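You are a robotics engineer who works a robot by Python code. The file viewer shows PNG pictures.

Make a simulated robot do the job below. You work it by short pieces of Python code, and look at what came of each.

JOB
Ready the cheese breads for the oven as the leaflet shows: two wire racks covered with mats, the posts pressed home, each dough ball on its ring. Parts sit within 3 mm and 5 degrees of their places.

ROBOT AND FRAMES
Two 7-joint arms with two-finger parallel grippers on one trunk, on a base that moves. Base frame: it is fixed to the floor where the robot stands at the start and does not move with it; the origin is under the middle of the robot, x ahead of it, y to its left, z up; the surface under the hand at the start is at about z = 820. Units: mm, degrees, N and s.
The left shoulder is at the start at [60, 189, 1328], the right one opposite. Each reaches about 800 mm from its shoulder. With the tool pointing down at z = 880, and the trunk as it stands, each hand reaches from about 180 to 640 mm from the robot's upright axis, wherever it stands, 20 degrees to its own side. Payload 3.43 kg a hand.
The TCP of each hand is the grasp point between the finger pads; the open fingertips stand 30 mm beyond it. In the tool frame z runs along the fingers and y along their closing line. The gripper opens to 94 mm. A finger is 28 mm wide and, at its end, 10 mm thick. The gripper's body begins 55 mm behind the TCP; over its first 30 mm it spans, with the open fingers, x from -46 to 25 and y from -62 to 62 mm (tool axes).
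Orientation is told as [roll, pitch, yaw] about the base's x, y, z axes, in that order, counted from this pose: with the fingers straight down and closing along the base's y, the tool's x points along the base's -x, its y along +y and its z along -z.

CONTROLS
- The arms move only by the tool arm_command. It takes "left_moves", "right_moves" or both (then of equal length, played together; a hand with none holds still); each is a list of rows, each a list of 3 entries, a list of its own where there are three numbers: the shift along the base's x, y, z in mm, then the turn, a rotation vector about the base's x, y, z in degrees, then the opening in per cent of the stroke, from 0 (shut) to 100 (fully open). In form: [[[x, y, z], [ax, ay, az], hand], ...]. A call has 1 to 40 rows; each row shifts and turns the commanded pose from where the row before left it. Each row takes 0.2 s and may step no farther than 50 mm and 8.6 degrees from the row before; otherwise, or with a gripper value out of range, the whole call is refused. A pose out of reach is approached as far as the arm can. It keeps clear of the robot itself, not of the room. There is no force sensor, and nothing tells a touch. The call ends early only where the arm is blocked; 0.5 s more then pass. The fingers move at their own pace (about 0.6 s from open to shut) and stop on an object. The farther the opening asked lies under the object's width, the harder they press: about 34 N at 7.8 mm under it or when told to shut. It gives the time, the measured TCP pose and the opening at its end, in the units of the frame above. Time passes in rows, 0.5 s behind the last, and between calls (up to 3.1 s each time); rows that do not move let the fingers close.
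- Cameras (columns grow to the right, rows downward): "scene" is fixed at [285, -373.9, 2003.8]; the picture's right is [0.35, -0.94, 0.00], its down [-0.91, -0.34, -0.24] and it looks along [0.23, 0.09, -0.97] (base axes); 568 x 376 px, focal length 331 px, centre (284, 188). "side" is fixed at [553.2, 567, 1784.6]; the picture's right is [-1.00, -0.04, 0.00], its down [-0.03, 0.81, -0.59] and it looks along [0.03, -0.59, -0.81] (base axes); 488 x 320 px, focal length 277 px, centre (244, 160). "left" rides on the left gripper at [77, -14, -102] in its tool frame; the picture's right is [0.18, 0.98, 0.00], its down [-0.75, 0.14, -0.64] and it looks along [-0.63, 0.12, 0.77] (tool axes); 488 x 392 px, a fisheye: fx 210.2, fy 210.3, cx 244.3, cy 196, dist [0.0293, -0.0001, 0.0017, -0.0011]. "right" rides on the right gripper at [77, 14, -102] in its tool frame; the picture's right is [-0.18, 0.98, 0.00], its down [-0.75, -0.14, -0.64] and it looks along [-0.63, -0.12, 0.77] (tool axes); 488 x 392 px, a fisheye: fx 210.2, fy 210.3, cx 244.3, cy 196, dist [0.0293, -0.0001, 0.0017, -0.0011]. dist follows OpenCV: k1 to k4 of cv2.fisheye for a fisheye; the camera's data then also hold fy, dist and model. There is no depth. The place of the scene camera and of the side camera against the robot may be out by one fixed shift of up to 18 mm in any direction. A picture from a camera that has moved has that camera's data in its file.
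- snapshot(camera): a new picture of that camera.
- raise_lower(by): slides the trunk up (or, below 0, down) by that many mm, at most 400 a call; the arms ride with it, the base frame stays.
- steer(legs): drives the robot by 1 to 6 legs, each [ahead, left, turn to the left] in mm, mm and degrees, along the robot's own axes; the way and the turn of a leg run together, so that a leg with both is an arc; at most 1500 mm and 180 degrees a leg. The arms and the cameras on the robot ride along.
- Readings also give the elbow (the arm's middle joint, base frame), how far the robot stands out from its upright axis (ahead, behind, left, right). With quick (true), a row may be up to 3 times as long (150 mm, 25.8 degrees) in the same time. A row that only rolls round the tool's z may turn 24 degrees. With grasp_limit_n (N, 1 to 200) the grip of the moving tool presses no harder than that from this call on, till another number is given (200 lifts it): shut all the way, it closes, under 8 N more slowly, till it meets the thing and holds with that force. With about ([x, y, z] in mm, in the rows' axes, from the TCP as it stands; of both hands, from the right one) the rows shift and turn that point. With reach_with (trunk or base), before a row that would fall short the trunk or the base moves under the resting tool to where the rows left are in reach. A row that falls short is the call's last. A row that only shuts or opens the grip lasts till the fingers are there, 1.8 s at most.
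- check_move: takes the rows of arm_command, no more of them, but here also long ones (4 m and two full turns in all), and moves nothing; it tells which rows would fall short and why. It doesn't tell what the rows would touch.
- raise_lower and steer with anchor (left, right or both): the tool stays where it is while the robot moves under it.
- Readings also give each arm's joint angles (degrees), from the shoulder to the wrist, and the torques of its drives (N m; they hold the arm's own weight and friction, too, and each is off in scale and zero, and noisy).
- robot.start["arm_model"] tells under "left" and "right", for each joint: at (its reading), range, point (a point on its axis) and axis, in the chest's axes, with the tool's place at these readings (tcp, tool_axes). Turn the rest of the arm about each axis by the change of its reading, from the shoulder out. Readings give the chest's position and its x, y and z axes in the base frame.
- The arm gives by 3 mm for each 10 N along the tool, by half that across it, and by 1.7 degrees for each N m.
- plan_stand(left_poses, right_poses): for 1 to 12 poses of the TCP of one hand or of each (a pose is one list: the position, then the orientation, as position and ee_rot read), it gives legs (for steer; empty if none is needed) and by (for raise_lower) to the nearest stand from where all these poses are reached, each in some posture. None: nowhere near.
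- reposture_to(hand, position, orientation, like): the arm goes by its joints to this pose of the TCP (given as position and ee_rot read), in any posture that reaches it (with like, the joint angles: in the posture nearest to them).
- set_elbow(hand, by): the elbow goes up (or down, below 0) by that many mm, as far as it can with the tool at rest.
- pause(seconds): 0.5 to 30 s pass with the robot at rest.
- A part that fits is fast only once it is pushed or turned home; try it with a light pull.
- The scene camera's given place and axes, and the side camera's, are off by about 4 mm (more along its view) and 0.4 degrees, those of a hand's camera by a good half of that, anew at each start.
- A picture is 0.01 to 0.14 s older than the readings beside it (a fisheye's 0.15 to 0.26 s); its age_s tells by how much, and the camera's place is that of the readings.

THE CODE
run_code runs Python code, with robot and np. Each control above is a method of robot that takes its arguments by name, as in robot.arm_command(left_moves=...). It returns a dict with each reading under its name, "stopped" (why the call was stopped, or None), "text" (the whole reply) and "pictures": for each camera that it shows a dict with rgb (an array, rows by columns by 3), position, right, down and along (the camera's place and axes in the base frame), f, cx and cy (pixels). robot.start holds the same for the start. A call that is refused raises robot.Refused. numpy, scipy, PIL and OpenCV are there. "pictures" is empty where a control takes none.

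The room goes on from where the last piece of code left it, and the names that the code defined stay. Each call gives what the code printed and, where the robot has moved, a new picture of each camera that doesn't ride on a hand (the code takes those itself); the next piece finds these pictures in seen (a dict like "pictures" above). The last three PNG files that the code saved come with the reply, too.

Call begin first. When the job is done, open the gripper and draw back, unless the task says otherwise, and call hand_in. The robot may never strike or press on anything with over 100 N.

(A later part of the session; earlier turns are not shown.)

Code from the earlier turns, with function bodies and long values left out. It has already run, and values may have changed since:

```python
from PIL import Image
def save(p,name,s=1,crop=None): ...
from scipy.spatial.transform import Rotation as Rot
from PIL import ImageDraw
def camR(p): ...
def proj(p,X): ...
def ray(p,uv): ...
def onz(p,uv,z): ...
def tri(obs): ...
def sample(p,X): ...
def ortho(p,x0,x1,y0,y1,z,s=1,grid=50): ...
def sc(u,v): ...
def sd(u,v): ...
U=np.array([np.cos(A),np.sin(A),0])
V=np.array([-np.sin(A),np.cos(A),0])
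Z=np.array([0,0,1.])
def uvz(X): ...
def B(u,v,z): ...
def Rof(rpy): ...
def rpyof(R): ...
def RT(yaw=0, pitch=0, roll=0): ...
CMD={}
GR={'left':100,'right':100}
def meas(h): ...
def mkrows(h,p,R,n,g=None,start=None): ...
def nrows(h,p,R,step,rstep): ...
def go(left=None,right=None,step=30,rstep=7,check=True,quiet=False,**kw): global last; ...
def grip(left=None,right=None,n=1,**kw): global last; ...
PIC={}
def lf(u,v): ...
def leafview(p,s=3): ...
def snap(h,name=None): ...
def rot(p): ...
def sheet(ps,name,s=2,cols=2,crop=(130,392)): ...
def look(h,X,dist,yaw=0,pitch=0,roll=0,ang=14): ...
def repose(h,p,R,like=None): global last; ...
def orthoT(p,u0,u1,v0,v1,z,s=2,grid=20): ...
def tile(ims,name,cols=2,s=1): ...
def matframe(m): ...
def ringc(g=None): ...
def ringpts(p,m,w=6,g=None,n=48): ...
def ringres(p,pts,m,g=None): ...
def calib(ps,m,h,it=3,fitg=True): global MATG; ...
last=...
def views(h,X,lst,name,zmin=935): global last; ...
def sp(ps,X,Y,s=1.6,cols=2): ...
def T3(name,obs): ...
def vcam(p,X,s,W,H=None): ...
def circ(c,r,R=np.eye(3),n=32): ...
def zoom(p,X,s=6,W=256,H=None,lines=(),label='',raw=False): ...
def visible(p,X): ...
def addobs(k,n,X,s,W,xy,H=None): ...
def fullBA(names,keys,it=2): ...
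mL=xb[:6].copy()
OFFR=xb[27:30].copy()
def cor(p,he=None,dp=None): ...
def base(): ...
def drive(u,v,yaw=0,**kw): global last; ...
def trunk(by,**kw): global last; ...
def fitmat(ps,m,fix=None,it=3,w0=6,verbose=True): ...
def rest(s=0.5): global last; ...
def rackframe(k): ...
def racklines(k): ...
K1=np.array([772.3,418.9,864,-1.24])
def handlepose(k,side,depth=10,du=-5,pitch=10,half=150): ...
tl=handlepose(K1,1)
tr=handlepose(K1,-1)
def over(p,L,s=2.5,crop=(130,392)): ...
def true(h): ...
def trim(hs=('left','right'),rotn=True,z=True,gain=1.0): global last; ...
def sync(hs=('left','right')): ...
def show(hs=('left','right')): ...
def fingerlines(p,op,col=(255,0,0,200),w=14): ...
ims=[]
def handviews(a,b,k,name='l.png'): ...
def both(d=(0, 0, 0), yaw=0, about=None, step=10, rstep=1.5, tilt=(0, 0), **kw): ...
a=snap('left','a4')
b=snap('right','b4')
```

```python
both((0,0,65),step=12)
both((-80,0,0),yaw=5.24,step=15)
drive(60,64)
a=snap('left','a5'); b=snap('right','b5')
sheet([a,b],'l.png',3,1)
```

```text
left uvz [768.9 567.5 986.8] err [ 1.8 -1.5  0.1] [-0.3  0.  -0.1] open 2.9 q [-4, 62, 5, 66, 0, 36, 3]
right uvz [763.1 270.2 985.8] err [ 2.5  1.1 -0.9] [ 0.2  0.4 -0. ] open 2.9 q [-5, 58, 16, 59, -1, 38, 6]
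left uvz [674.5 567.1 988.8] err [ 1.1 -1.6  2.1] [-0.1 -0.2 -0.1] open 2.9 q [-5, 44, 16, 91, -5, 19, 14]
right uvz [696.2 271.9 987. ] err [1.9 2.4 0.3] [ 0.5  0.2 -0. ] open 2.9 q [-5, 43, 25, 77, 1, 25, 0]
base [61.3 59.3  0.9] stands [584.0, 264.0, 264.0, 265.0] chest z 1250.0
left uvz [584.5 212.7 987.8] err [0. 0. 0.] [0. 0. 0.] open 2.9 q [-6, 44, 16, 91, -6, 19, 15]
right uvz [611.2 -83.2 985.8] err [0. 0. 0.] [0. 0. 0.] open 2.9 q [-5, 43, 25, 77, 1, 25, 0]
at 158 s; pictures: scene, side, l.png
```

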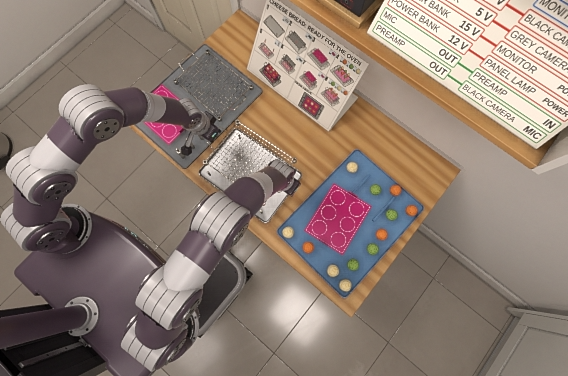

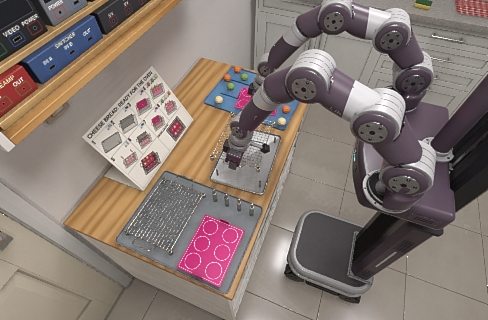

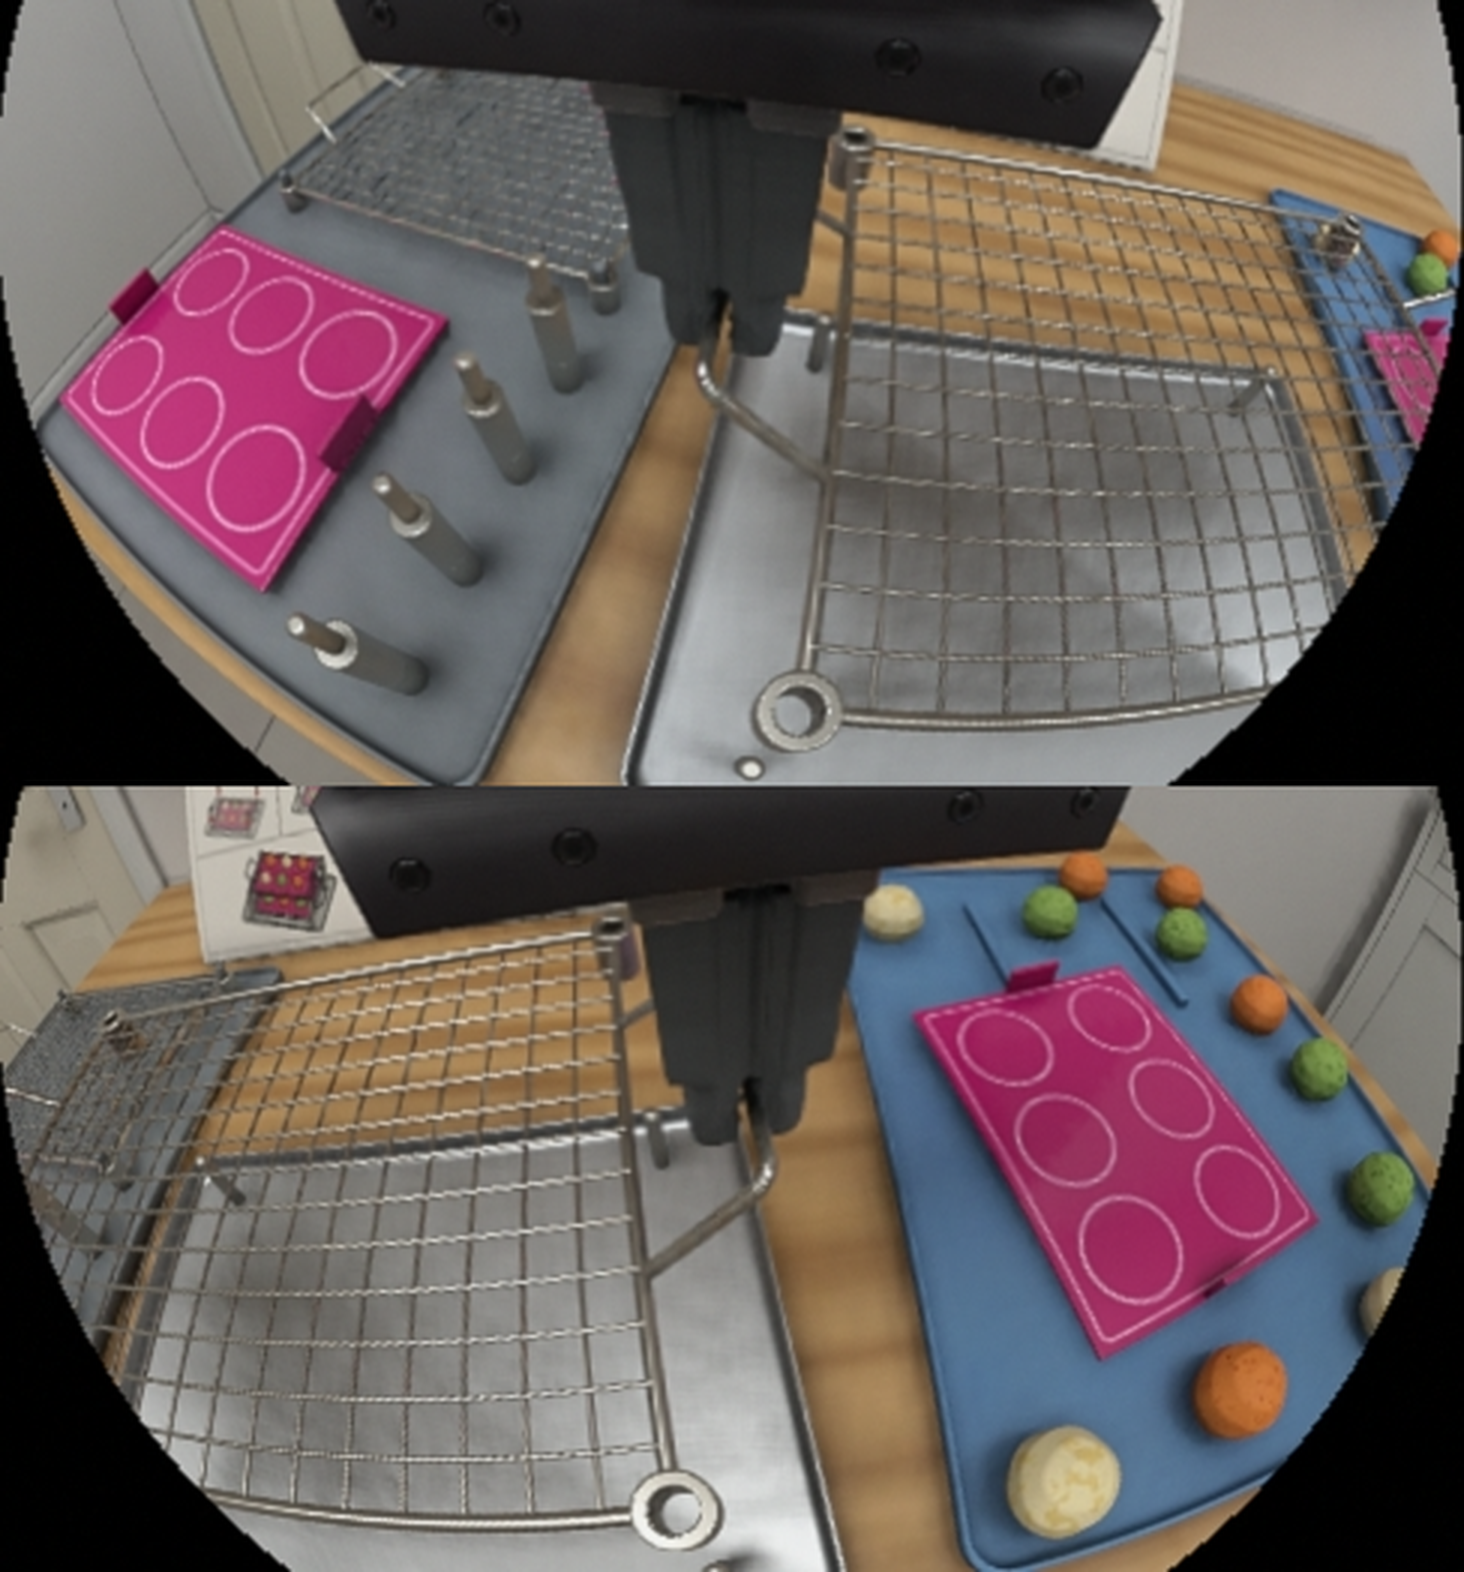

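```python
def rackpose(off=(7.5,-0.4,-38),dyaw=-0.1):
    l=uvz(true('left')[0]); r_=uvz(true('right')[0]); m=(l+r_)/2
    y=np.degrees(np.arctan2(r_[0]-l[0],l[1]-r_[1]))+dyaw; a=np.radians(y)
    return np.array([m[0]+off[0]*np.cos(a)-off[1]*np.sin(a),m[1]+off[0]*np.sin(a)+off[1]*np.cos(a),m[2]+off[2],y])
KT=np.array([590,63.8,843,4.0])
k=rackpose(); print(k)
both((KT[0]-k[0],KT[1]-k[1],890-k[2]),yaw=KT[3]-k[3],step=10); rest()
k=rackpose(); print(k)
def pinlines(z=862,kt=KT):
    o,R=rackframe([kt[0],kt[1],z,kt[3]])
    return [(circ(o+R@[90*a,120*b,0],2.6),(255,0,0,220)) for a in (-1,1) for b in (-1,1)]
def sleeveviews(a,b,k,name='l.png',zp=862):
    o,R=rackframe(k); ims=[]
    for f_ in (1,-1):
        for p,sd_ in ((a,1),(b,-1)):
            X=o+R@[90*f_,120*sd_,0]
            if f_==1: ims.append(zoom(p,X-[0,0,25],7,600,500,lines=racklines(k)+pinlines(zp)))
            else:
                q=cor(p); ims.append(orthoL(q,X,14,600,500,lines=[circ(X,8),circ(X-[0,0,20],4.5)]+pinlines(zp)))
    tile(ims,name)
def orthoL(q,X,s,W,H,lines=()):
    us=(H/2-np.arange(H)-.5)/s; vs=(W/2-np.arange(W)-.5)/s
    im=Image.fromarray(sample(q,X+us[:,None,None]*U+vs[None,:,None]*V)); d=ImageDraw.Draw(im,'RGBA')
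    for L in lines:
        col=(0,255,0,170)
        if isinstance(L,tuple): L,col=L
        t=(X[2]-q['position'][2])/(L[:,2]-q['position'][2]); P=uvz(q['position']+(L-q['position'])*t[:,None]-X)
        d.line([(W/2-b_*s,H/2-a_*s) for a_,b_,_ in P],fill=col)
    return np.array(im)
a=snap('left','a6'); b=snap('right','b6'); sleeveviews(a,b,k)
```

```text
[605.34553963  65.01677586 948.80988771   5.04117001]
left uvz [572.8 212.6 930.5] err [0.9 0.9 1.5] [-0.   0.1 -0.2] open 2.9 q [-6, 51, 20, 88, -7, 12, 16]
right uvz [591.8 -84.6 927.7] err [-1.3  0.   0.7] [-0.1  0.3 -0.1] open 2.9 q [-5, 48, 29, 76, 0, 17, 2]
[589.82295577  63.75495872 891.40988771   3.56255273]
at 160 s; pictures: scene, side, l.png
```

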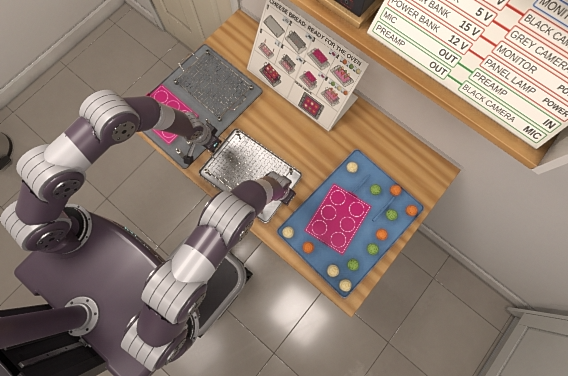

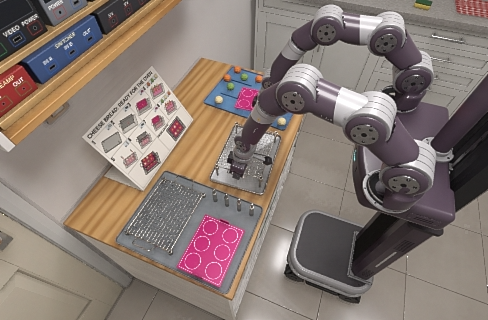

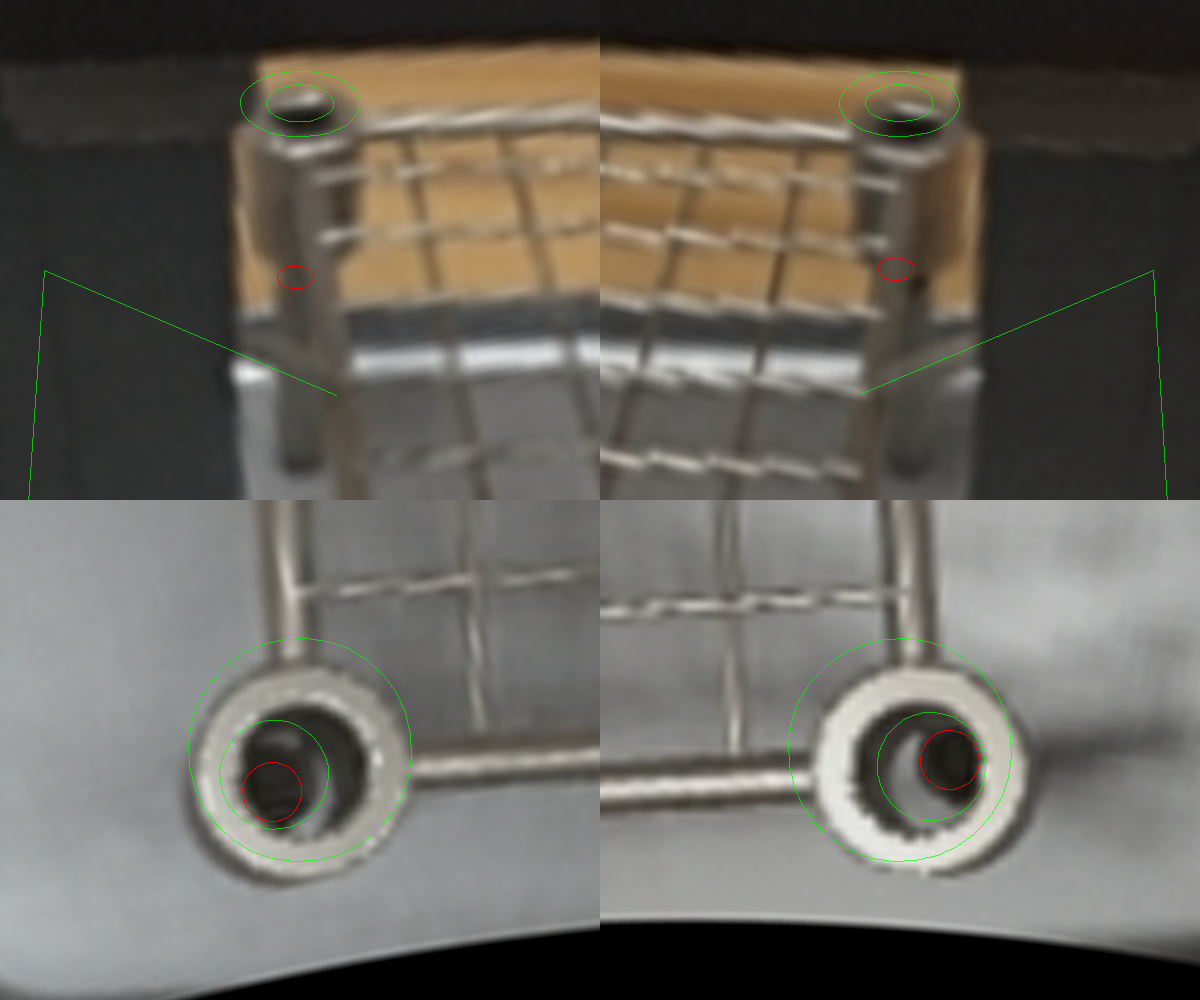

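```python
both((1.7,-0.3,-5),step=3); rest()
k=rackpose(); print(k)
a=snap('left','a7'); b=snap('right','b7')
def gam(p,g=0.55):
    q=dict(p); q['rgb']=(255*(p['rgb']/255.)**g).astype(np.uint8); return q
def holeviews(a,b,k,name='l.png',zp=862):
    o,R=rackframe(k); ims=[]
    for g,ov in ((0.55,0),(1,1)):
        for p,sd_ in ((a,1),(b,-1)):
            X=o+R@[-90,120*sd_,0]; q=cor(gam(p,g))
            if ov==0: print('camera over sleeve',uvz(q['position']-X).round(1))
            ims.append(orthoL(q,X,22,600,500,lines=([circ(X,8),circ(X-[0,0,20],4.5)]+pinlines(zp)) if ov else []))
    tile(ims,name)
holeviews(a,b,k)
sheet([PIC['a4'],a,PIC['b4'],b],'l2.png',1.6)
```

```text
left uvz [573.9 212.8 924.1] err [0.3 1.4 0.1] [ 0.1  0.1 -0.1] open 2.9 q [-6, 52, 20, 88, -8, 12, 16]
right uvz [595.  -84.8 922.5] err [0.1 0.2 0.5] [-0.   0.3 -0.1] open 2.9 q [-5, 49, 29, 75, 0, 17, 2]
[592.14392284  63.98440034 885.20988771   3.92884941]
camera over sleeve [-13.5  13.8 125.9]
camera over sleeve [ -9.1 -16.  126.6]
at 161 s; pictures: scene, side, l.png, l2.png
```

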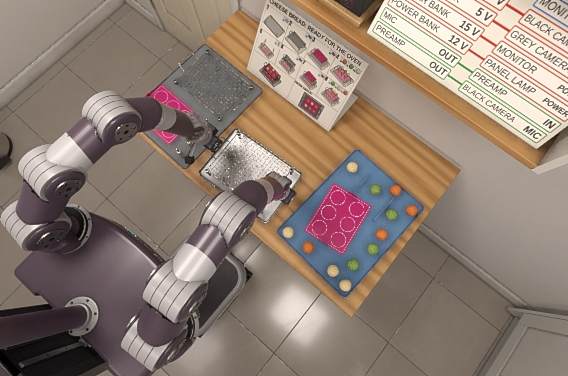

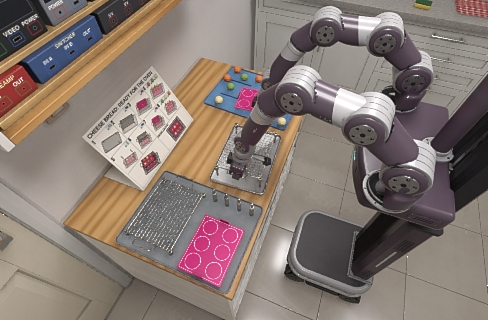

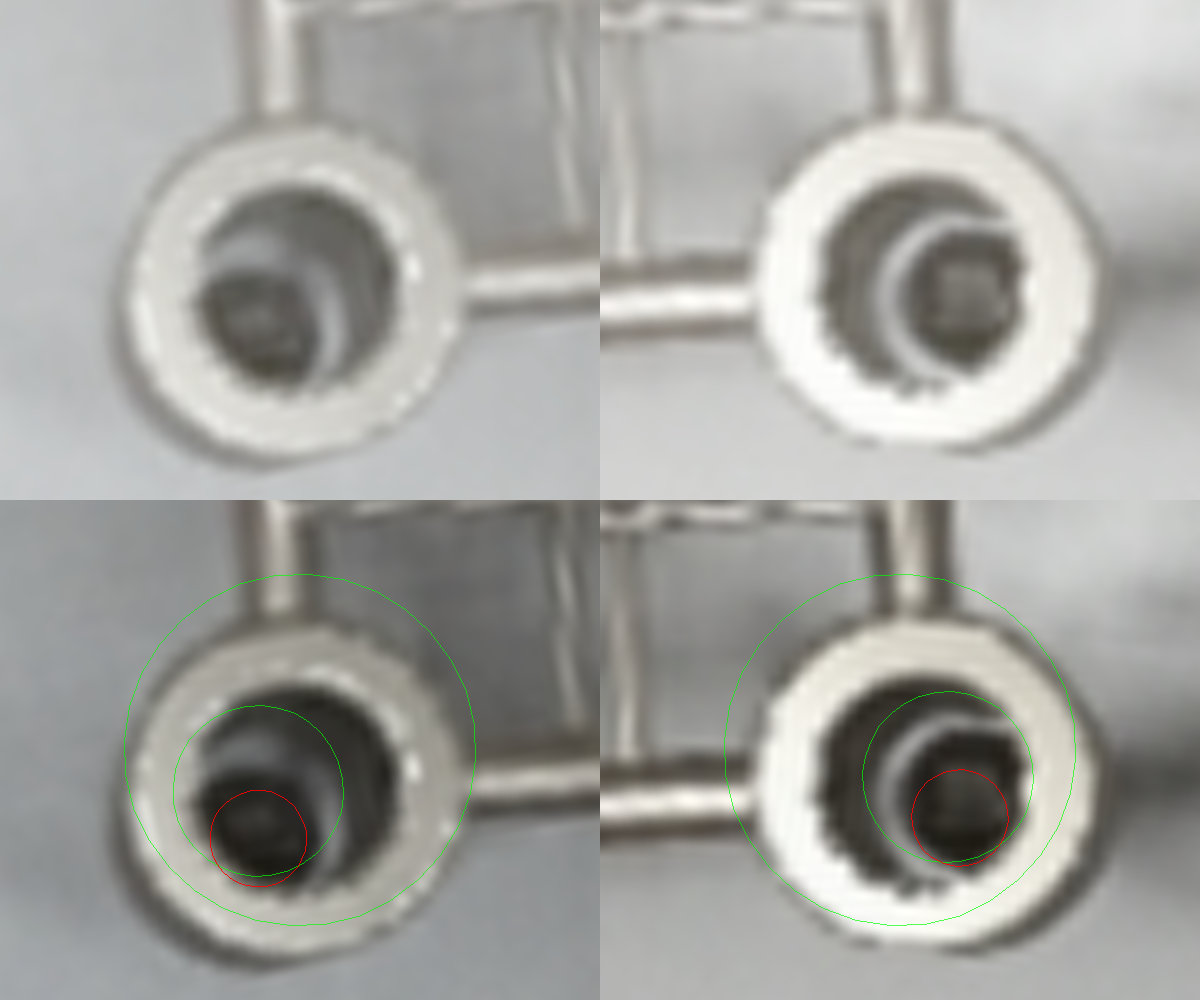

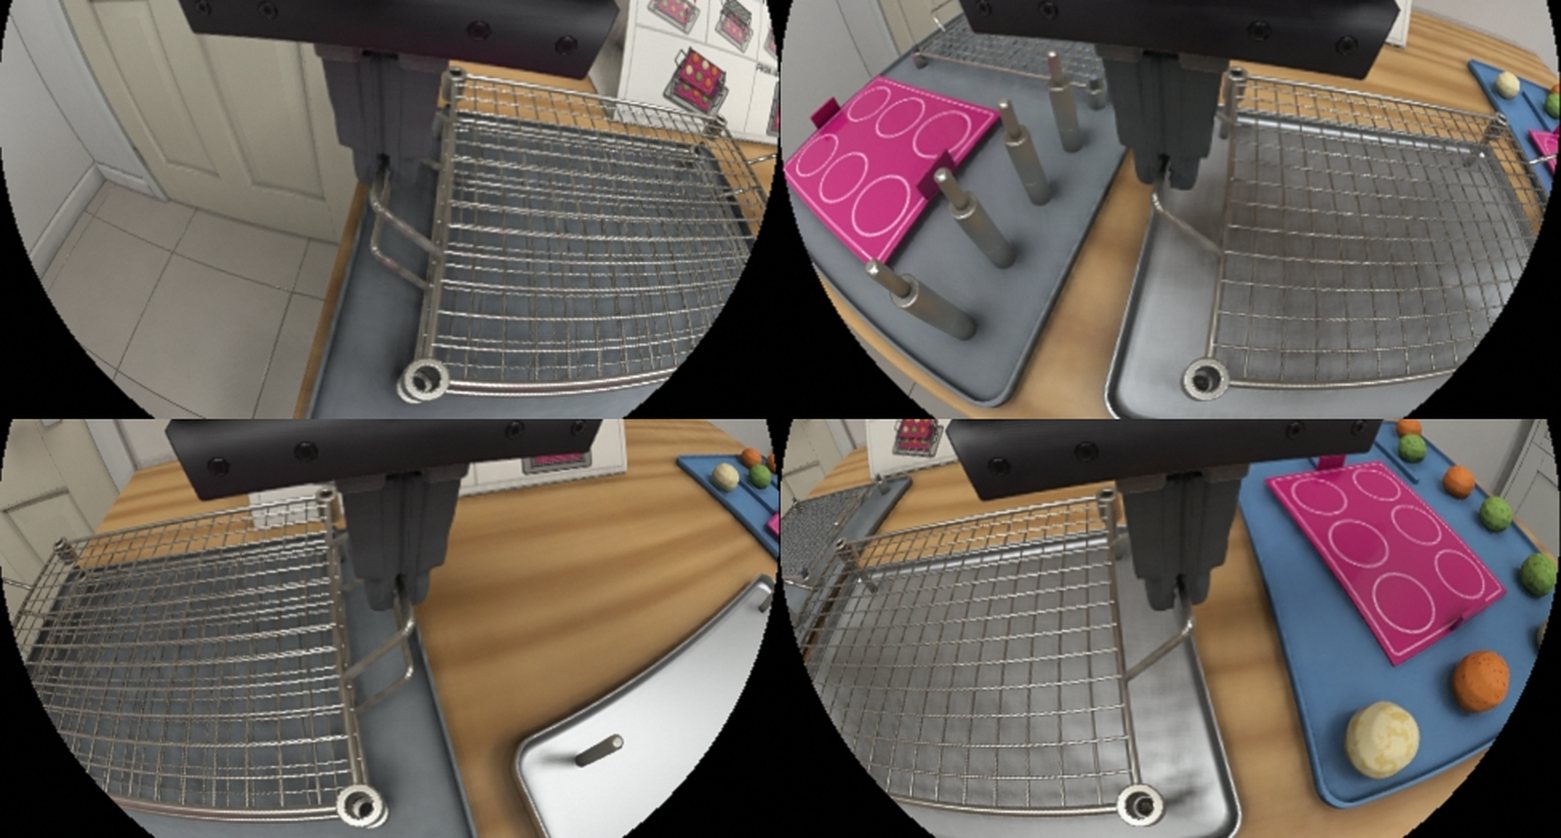

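```python
both((0,0,-14),step=2); rest()
k=rackpose(); print(k, last['left_joint torques'],last['right_joint torques'])
a=snap('left','a8'); b=snap('right','b8')
sheet([a,b],'l2.png',3,1)
```

```text
left uvz [573.7 213.1 910.6] err [0.1 1.6 0.6] [-0.1 -0.   0. ] open 2.9 q [-6, 54, 20, 86, -8, 10, 17]
right uvz [594.7 -83.2 908.9] err [-0.1  1.8  0.9] [-0.1  0.2  0.1] open 2.9 q [-5, 52, 29, 74, 0, 16, 2]
[591.68150631  65.15029808 871.95988771   3.95538085] [-1.47, -14.04, -8.5, -1.97, 0.07, -0.15, -0.09] [0.56, -15.5, -9.03, -4.21, 0.21, -0.14, 0.07]
at 164 s; pictures: scene, side, l2.png
```

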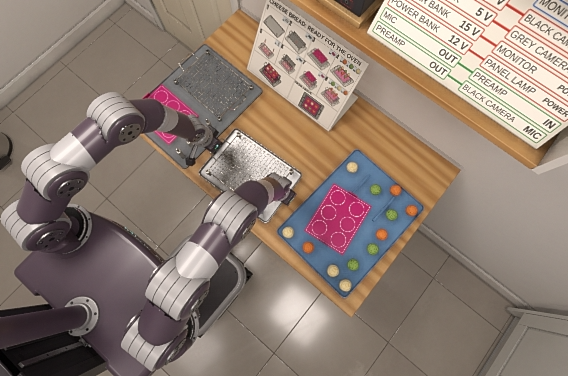

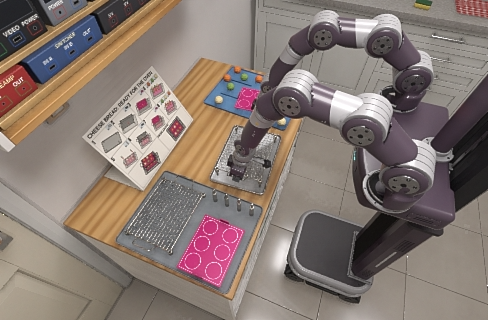

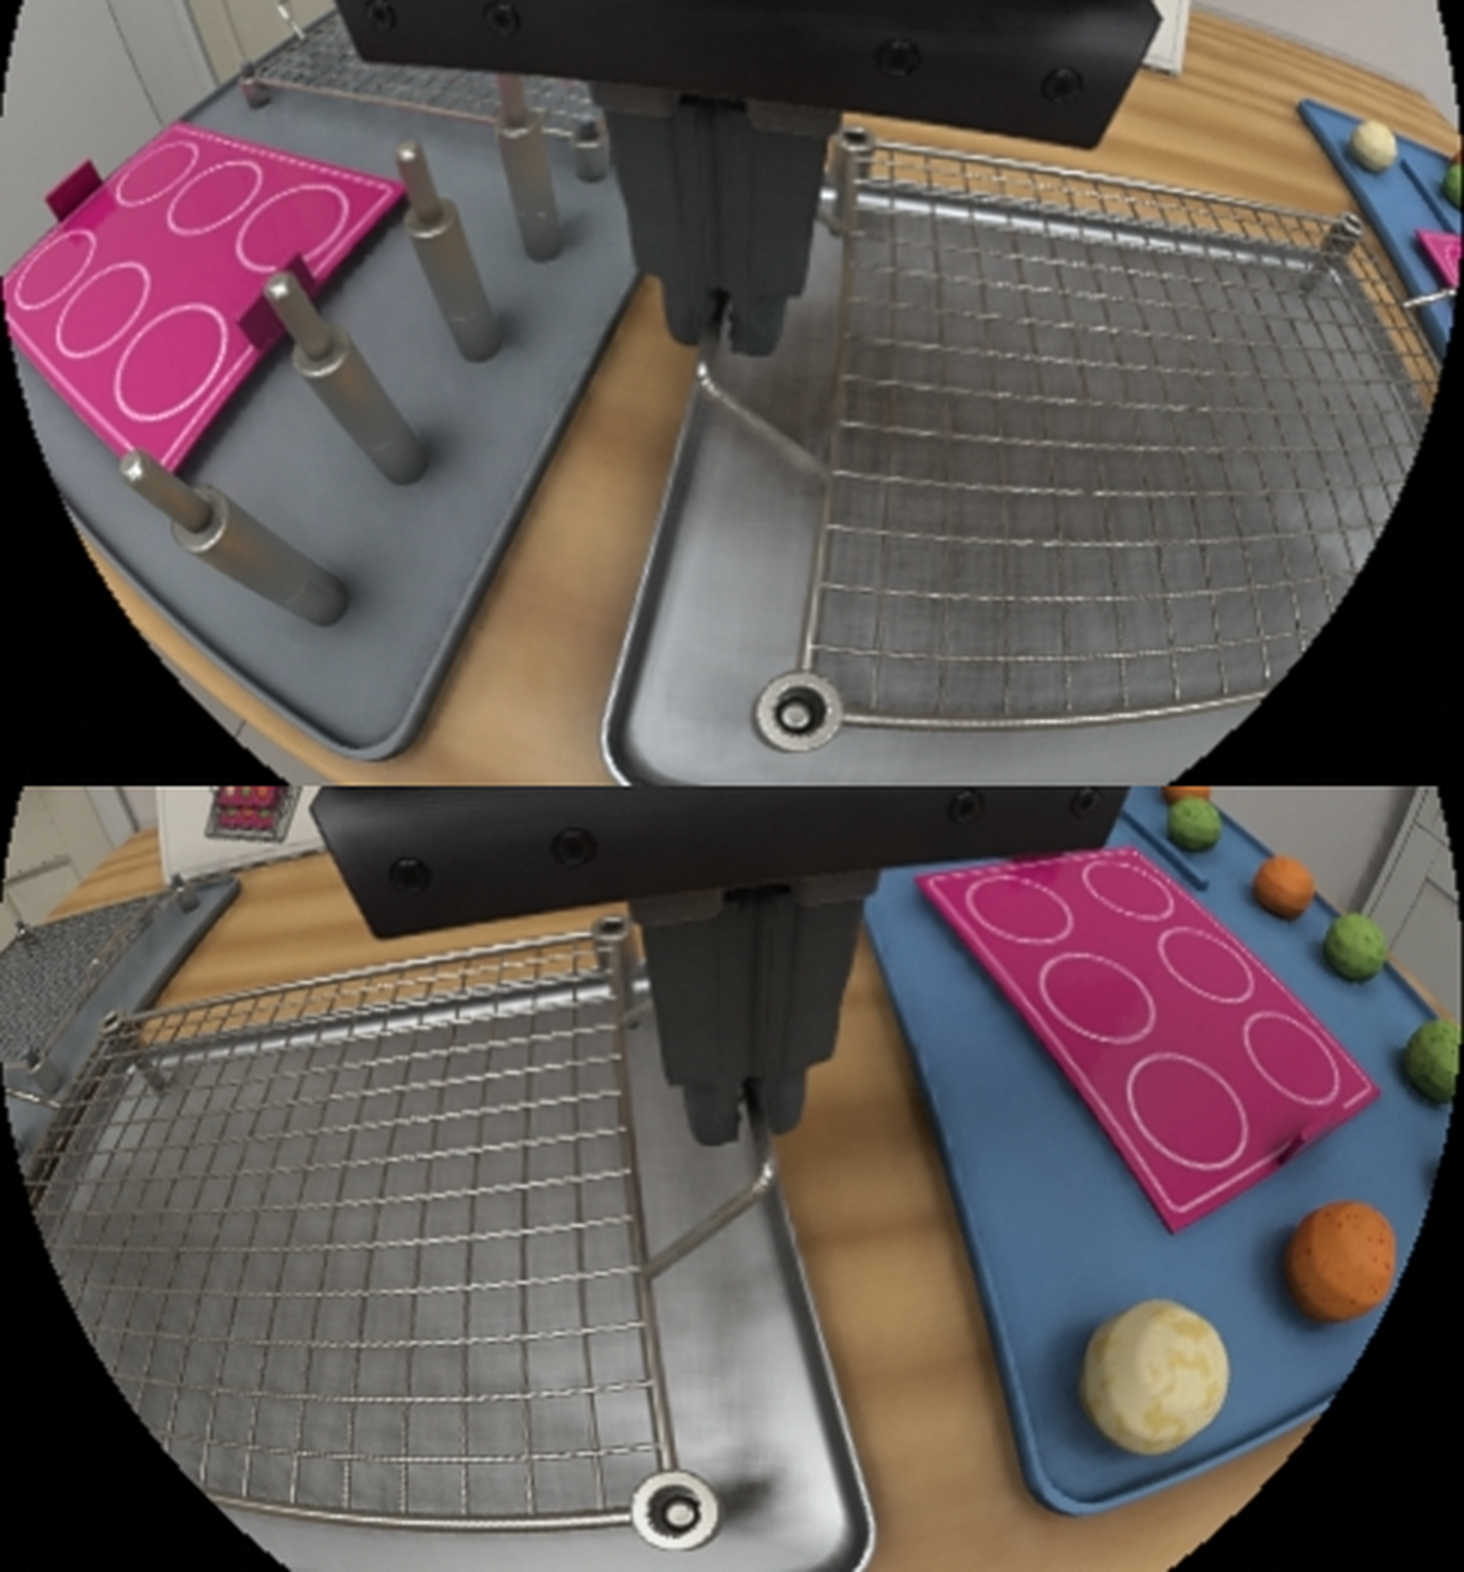

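```python
both((0,0,-23),step=3); rest(); print(rackpose(), last['left_joint torques'],last['right_joint torques'])
for i in range(3):
    both((0,0,-2.5),step=1.5); print(rackpose(), last['left_joint torques'],last['right_joint torques'])
a=snap('left','a9'); b=snap('right','b9')
sheet([a,b],'l2.png',3,1)
```

```text
left uvz [572.9 212.8 886.1] err [-0.6  1.4 -0.9] [-0.1  0.1  0.1] open 2.9 q [-6, 58, 20, 83, -9, 9, 18]
right uvz [595.5 -84.8 885. ] err [0.7 0.1 0. ] [-0.   0.3  0.1] open 2.9 q [-5, 56, 28, 71, 1, 15, 1]
[591.65231443  64.06395189 847.85988771   4.23693858] [-0.5, -14.17, -8.45, -1.39, -0.1, -0.01, -0.13] [1.96, -15.96, -9.42, -4.42, 0.07, -0.32, 0.17]
left uvz [574.1 213.  884.5] err [0.6 1.6 0. ] [-0.1 -0.   0.1] open 2.9 q [-6, 58, 21, 83, -9, 9, 18]
right uvz [595.7 -83.8 883.6] err [0.8 1.2 1.1] [-0.   0.2  0.2] open 2.9 q [-5, 56, 29, 70, 1, 15, 1]
[592.41598532  64.73186729 846.05988771   4.0467482 ] [-0.74, -13.9, -8.28, -1.42, -0.16, 0.12, -0.05] [2.07, -15.29, -9.74, -4.52, 0.08, -0.27, 0.18]
left uvz [573.3 211.8 882.6] err [-0.3  0.4  0.6] [-0.2 -0.1  0.1] open 2.9 q [-6, 58, 21, 83, -10, 8, 19]
right uvz [595.5 -83.9 880.4] err [0.7 1.1 0.4] [-0.   0.1  0.1] open 2.9 q [-5, 56, 29, 70, 1, 14, 1]
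[591.88823825  64.14116635 843.50988771   4.19248661] [-0.67, -12.23, -6.93, -0.77, -0.23, 0.04, 0.02] [1.82, -14.25, -7.88, -3.6, 0.09, -0.28, 0.05]
left uvz [573.9 211.6 882.6] err [0.3 0.2 3.1] [-0.2 -0.1  0. ] open 2.9 q [-6, 58, 21, 82, -10, 9, 18]
right uvz [595.7 -84.1 880.3] err [0.9 0.8 2.8] [-0.   0.1  0. ] open 2.9 q [-5, 57, 29, 70, 1, 15, 1]
[592.28766183  63.90024822 843.45988771   4.11284054] [0.14, -10.36, -5.54, -1.21, -0.32, -0.36, 0.09] [0.98, -12.72, -6.46, -2.42, 0.07, 0.19, 0.12]
at 168 s; pictures: scene, side, l2.png
```

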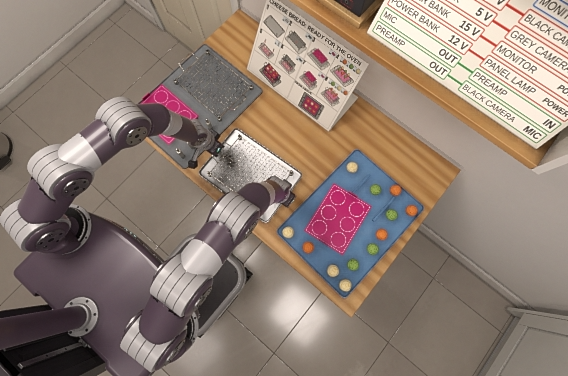

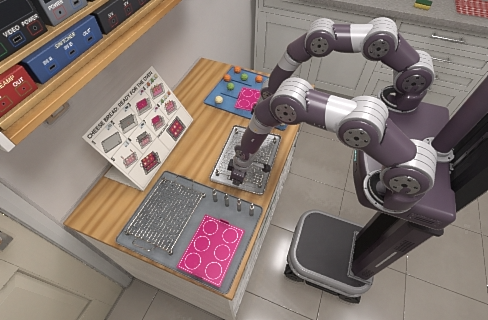

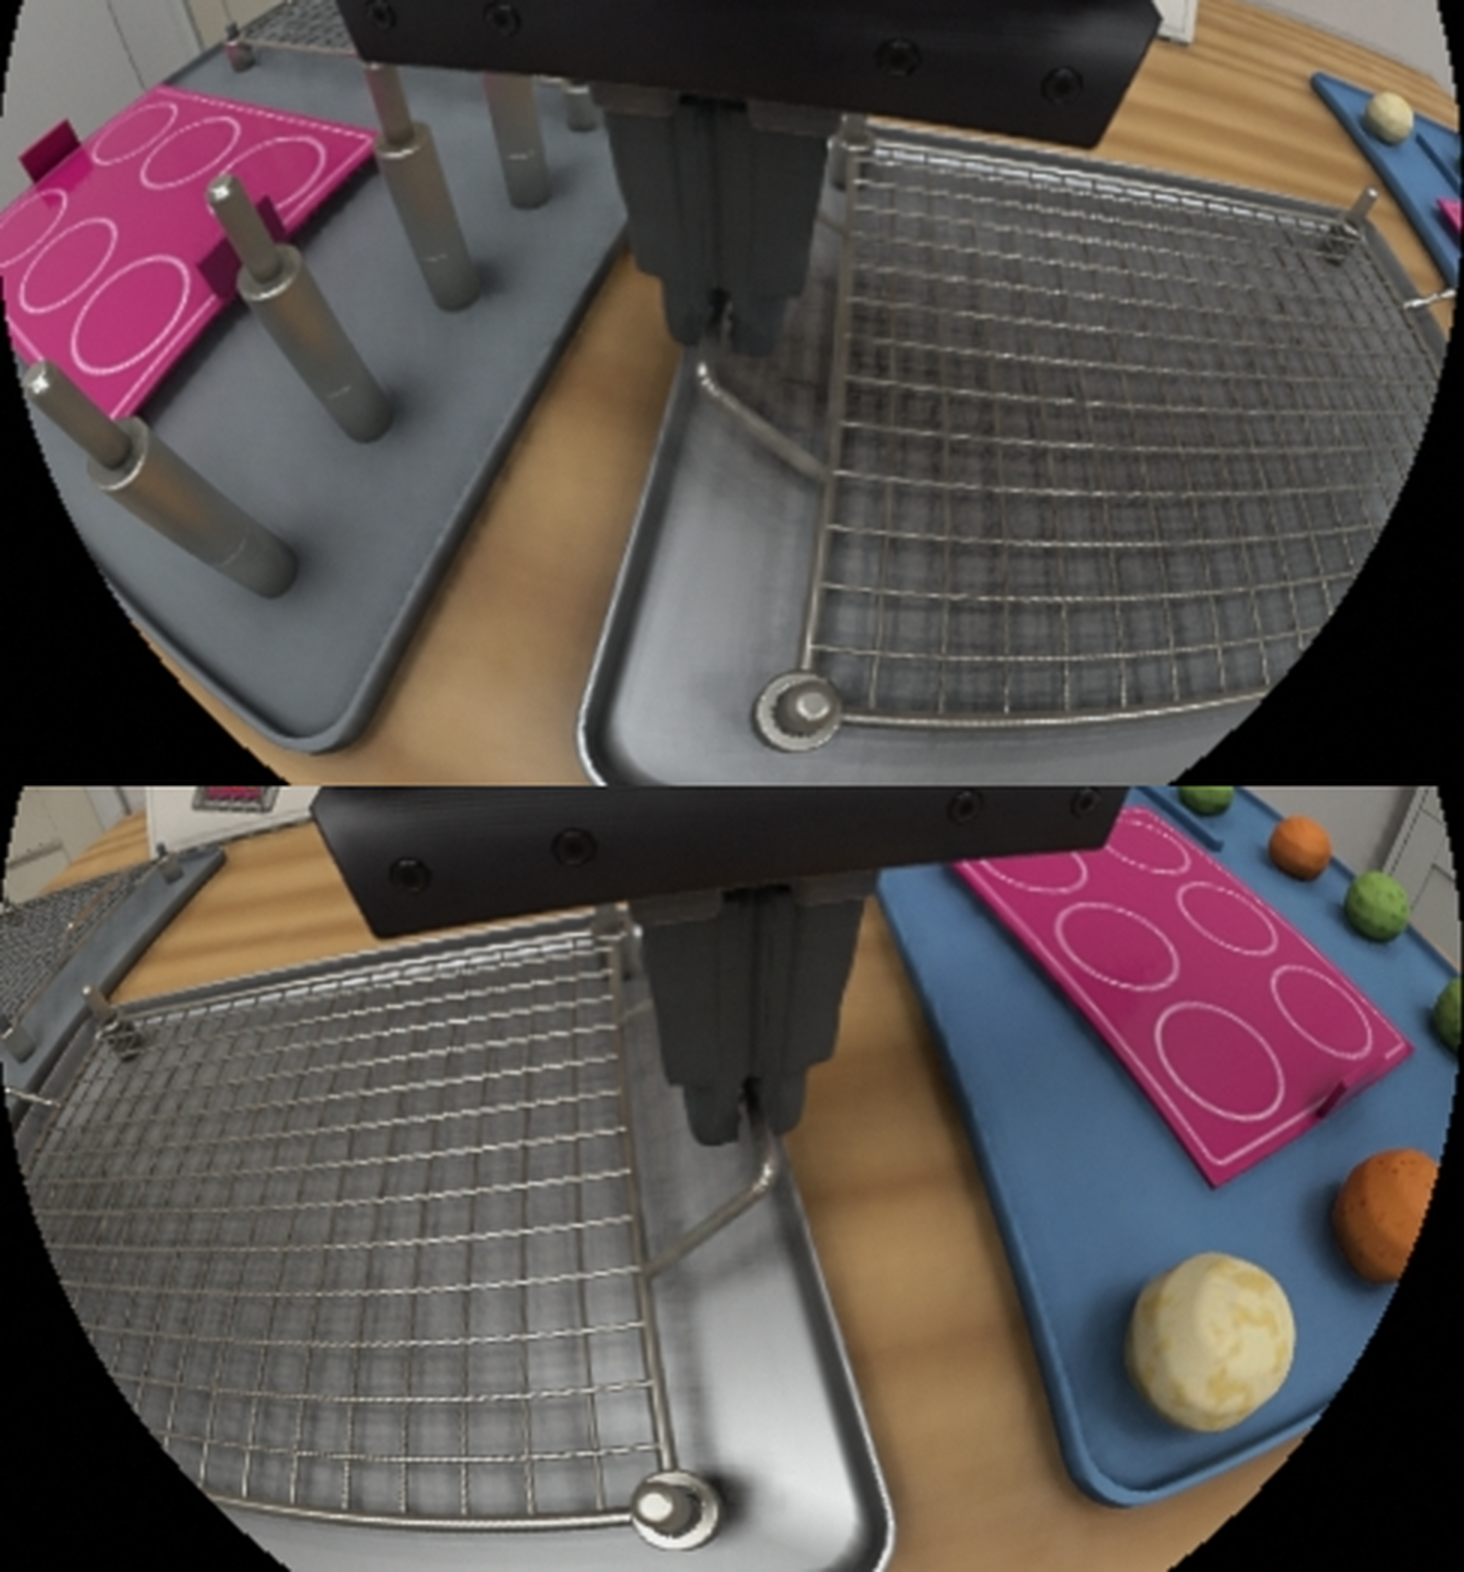

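```python
both((0,0,2.5),step=2.5)
grip(left=20,right=20)
both((0,0,90),step=15)
a=snap('left','a10'); b=snap('right','b10')
KT=np.array([590,63.8,844,4.0])
tile([over(a,racklines(KT)+pinlines(),3),over(b,racklines(KT)+pinlines(),3)],'l.png',1)
def tablines(m,zt=20,half=101,w=19):
    o,R=matframe(m); L=[o+np.array([[-80,-102,0],[80,-102,0],[80,102,0],[-80,102,0],[-80,-102,0]])@R.T]
    for s in (-1,1): L.append(o+np.array([[-w,half*s,0],[-w,half*s,zt],[w,half*s,zt],[w,half*s,0]])@R.T)
    return L
o,R=matframe(mL)
ims=[zoom(PIC[n],o+R@[0,101*s,8],6,400,300,lines=tablines(mL),label=n) for n,s in [('ml0',-1),('ml2',1),('ml6',-1),('ml3',-1),('ml9',-1),('ml9',1),('tl1',-1),('a5',-1),('a5',1),('ml2',-1),('ml6',1),('ml11',1)]]
tile(ims,'l2.png',4)
```

```text
left uvz [573.9 211.6 882.5] err [0.3 0.2 0.5] [-0.1  0.1 -0.1] open 2.9 q [-6, 58, 21, 82, -10, 9, 19]
right uvz [595.4 -84.  880.3] err [0.6 1.  0.3] [-0.   0.1  0. ] open 2.9 q [-5, 56, 29, 70, 1, 15, 1]
left uvz [575.2 212.2 881.7] err [ 1.6  0.8 -0.3] [-0.1  0.2 -0.1] open 18.9 q [-6, 58, 21, 82, -10, 9, 19]
right uvz [595.1 -84.  880.3] err [0.3 1.  0.3] [-0.   0.2  0. ] open 18.8 q [-5, 56, 29, 71, 1, 14, 1]
left uvz [574.8 213.2 975.2] err [1.2 1.8 3.2] [-0.1  0.1 -0.1] open 18.9 q [-6, 44, 19, 91, -6, 16, 14]
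right uvz [594.9 -84.2 971.5] err [0.  0.8 1.5] [-0.   0.1  0. ] open 18.8 q [-5, 42, 28, 79, 0, 21, 1]
at 171 s; pictures: scene, side, l.png, l2.png
```

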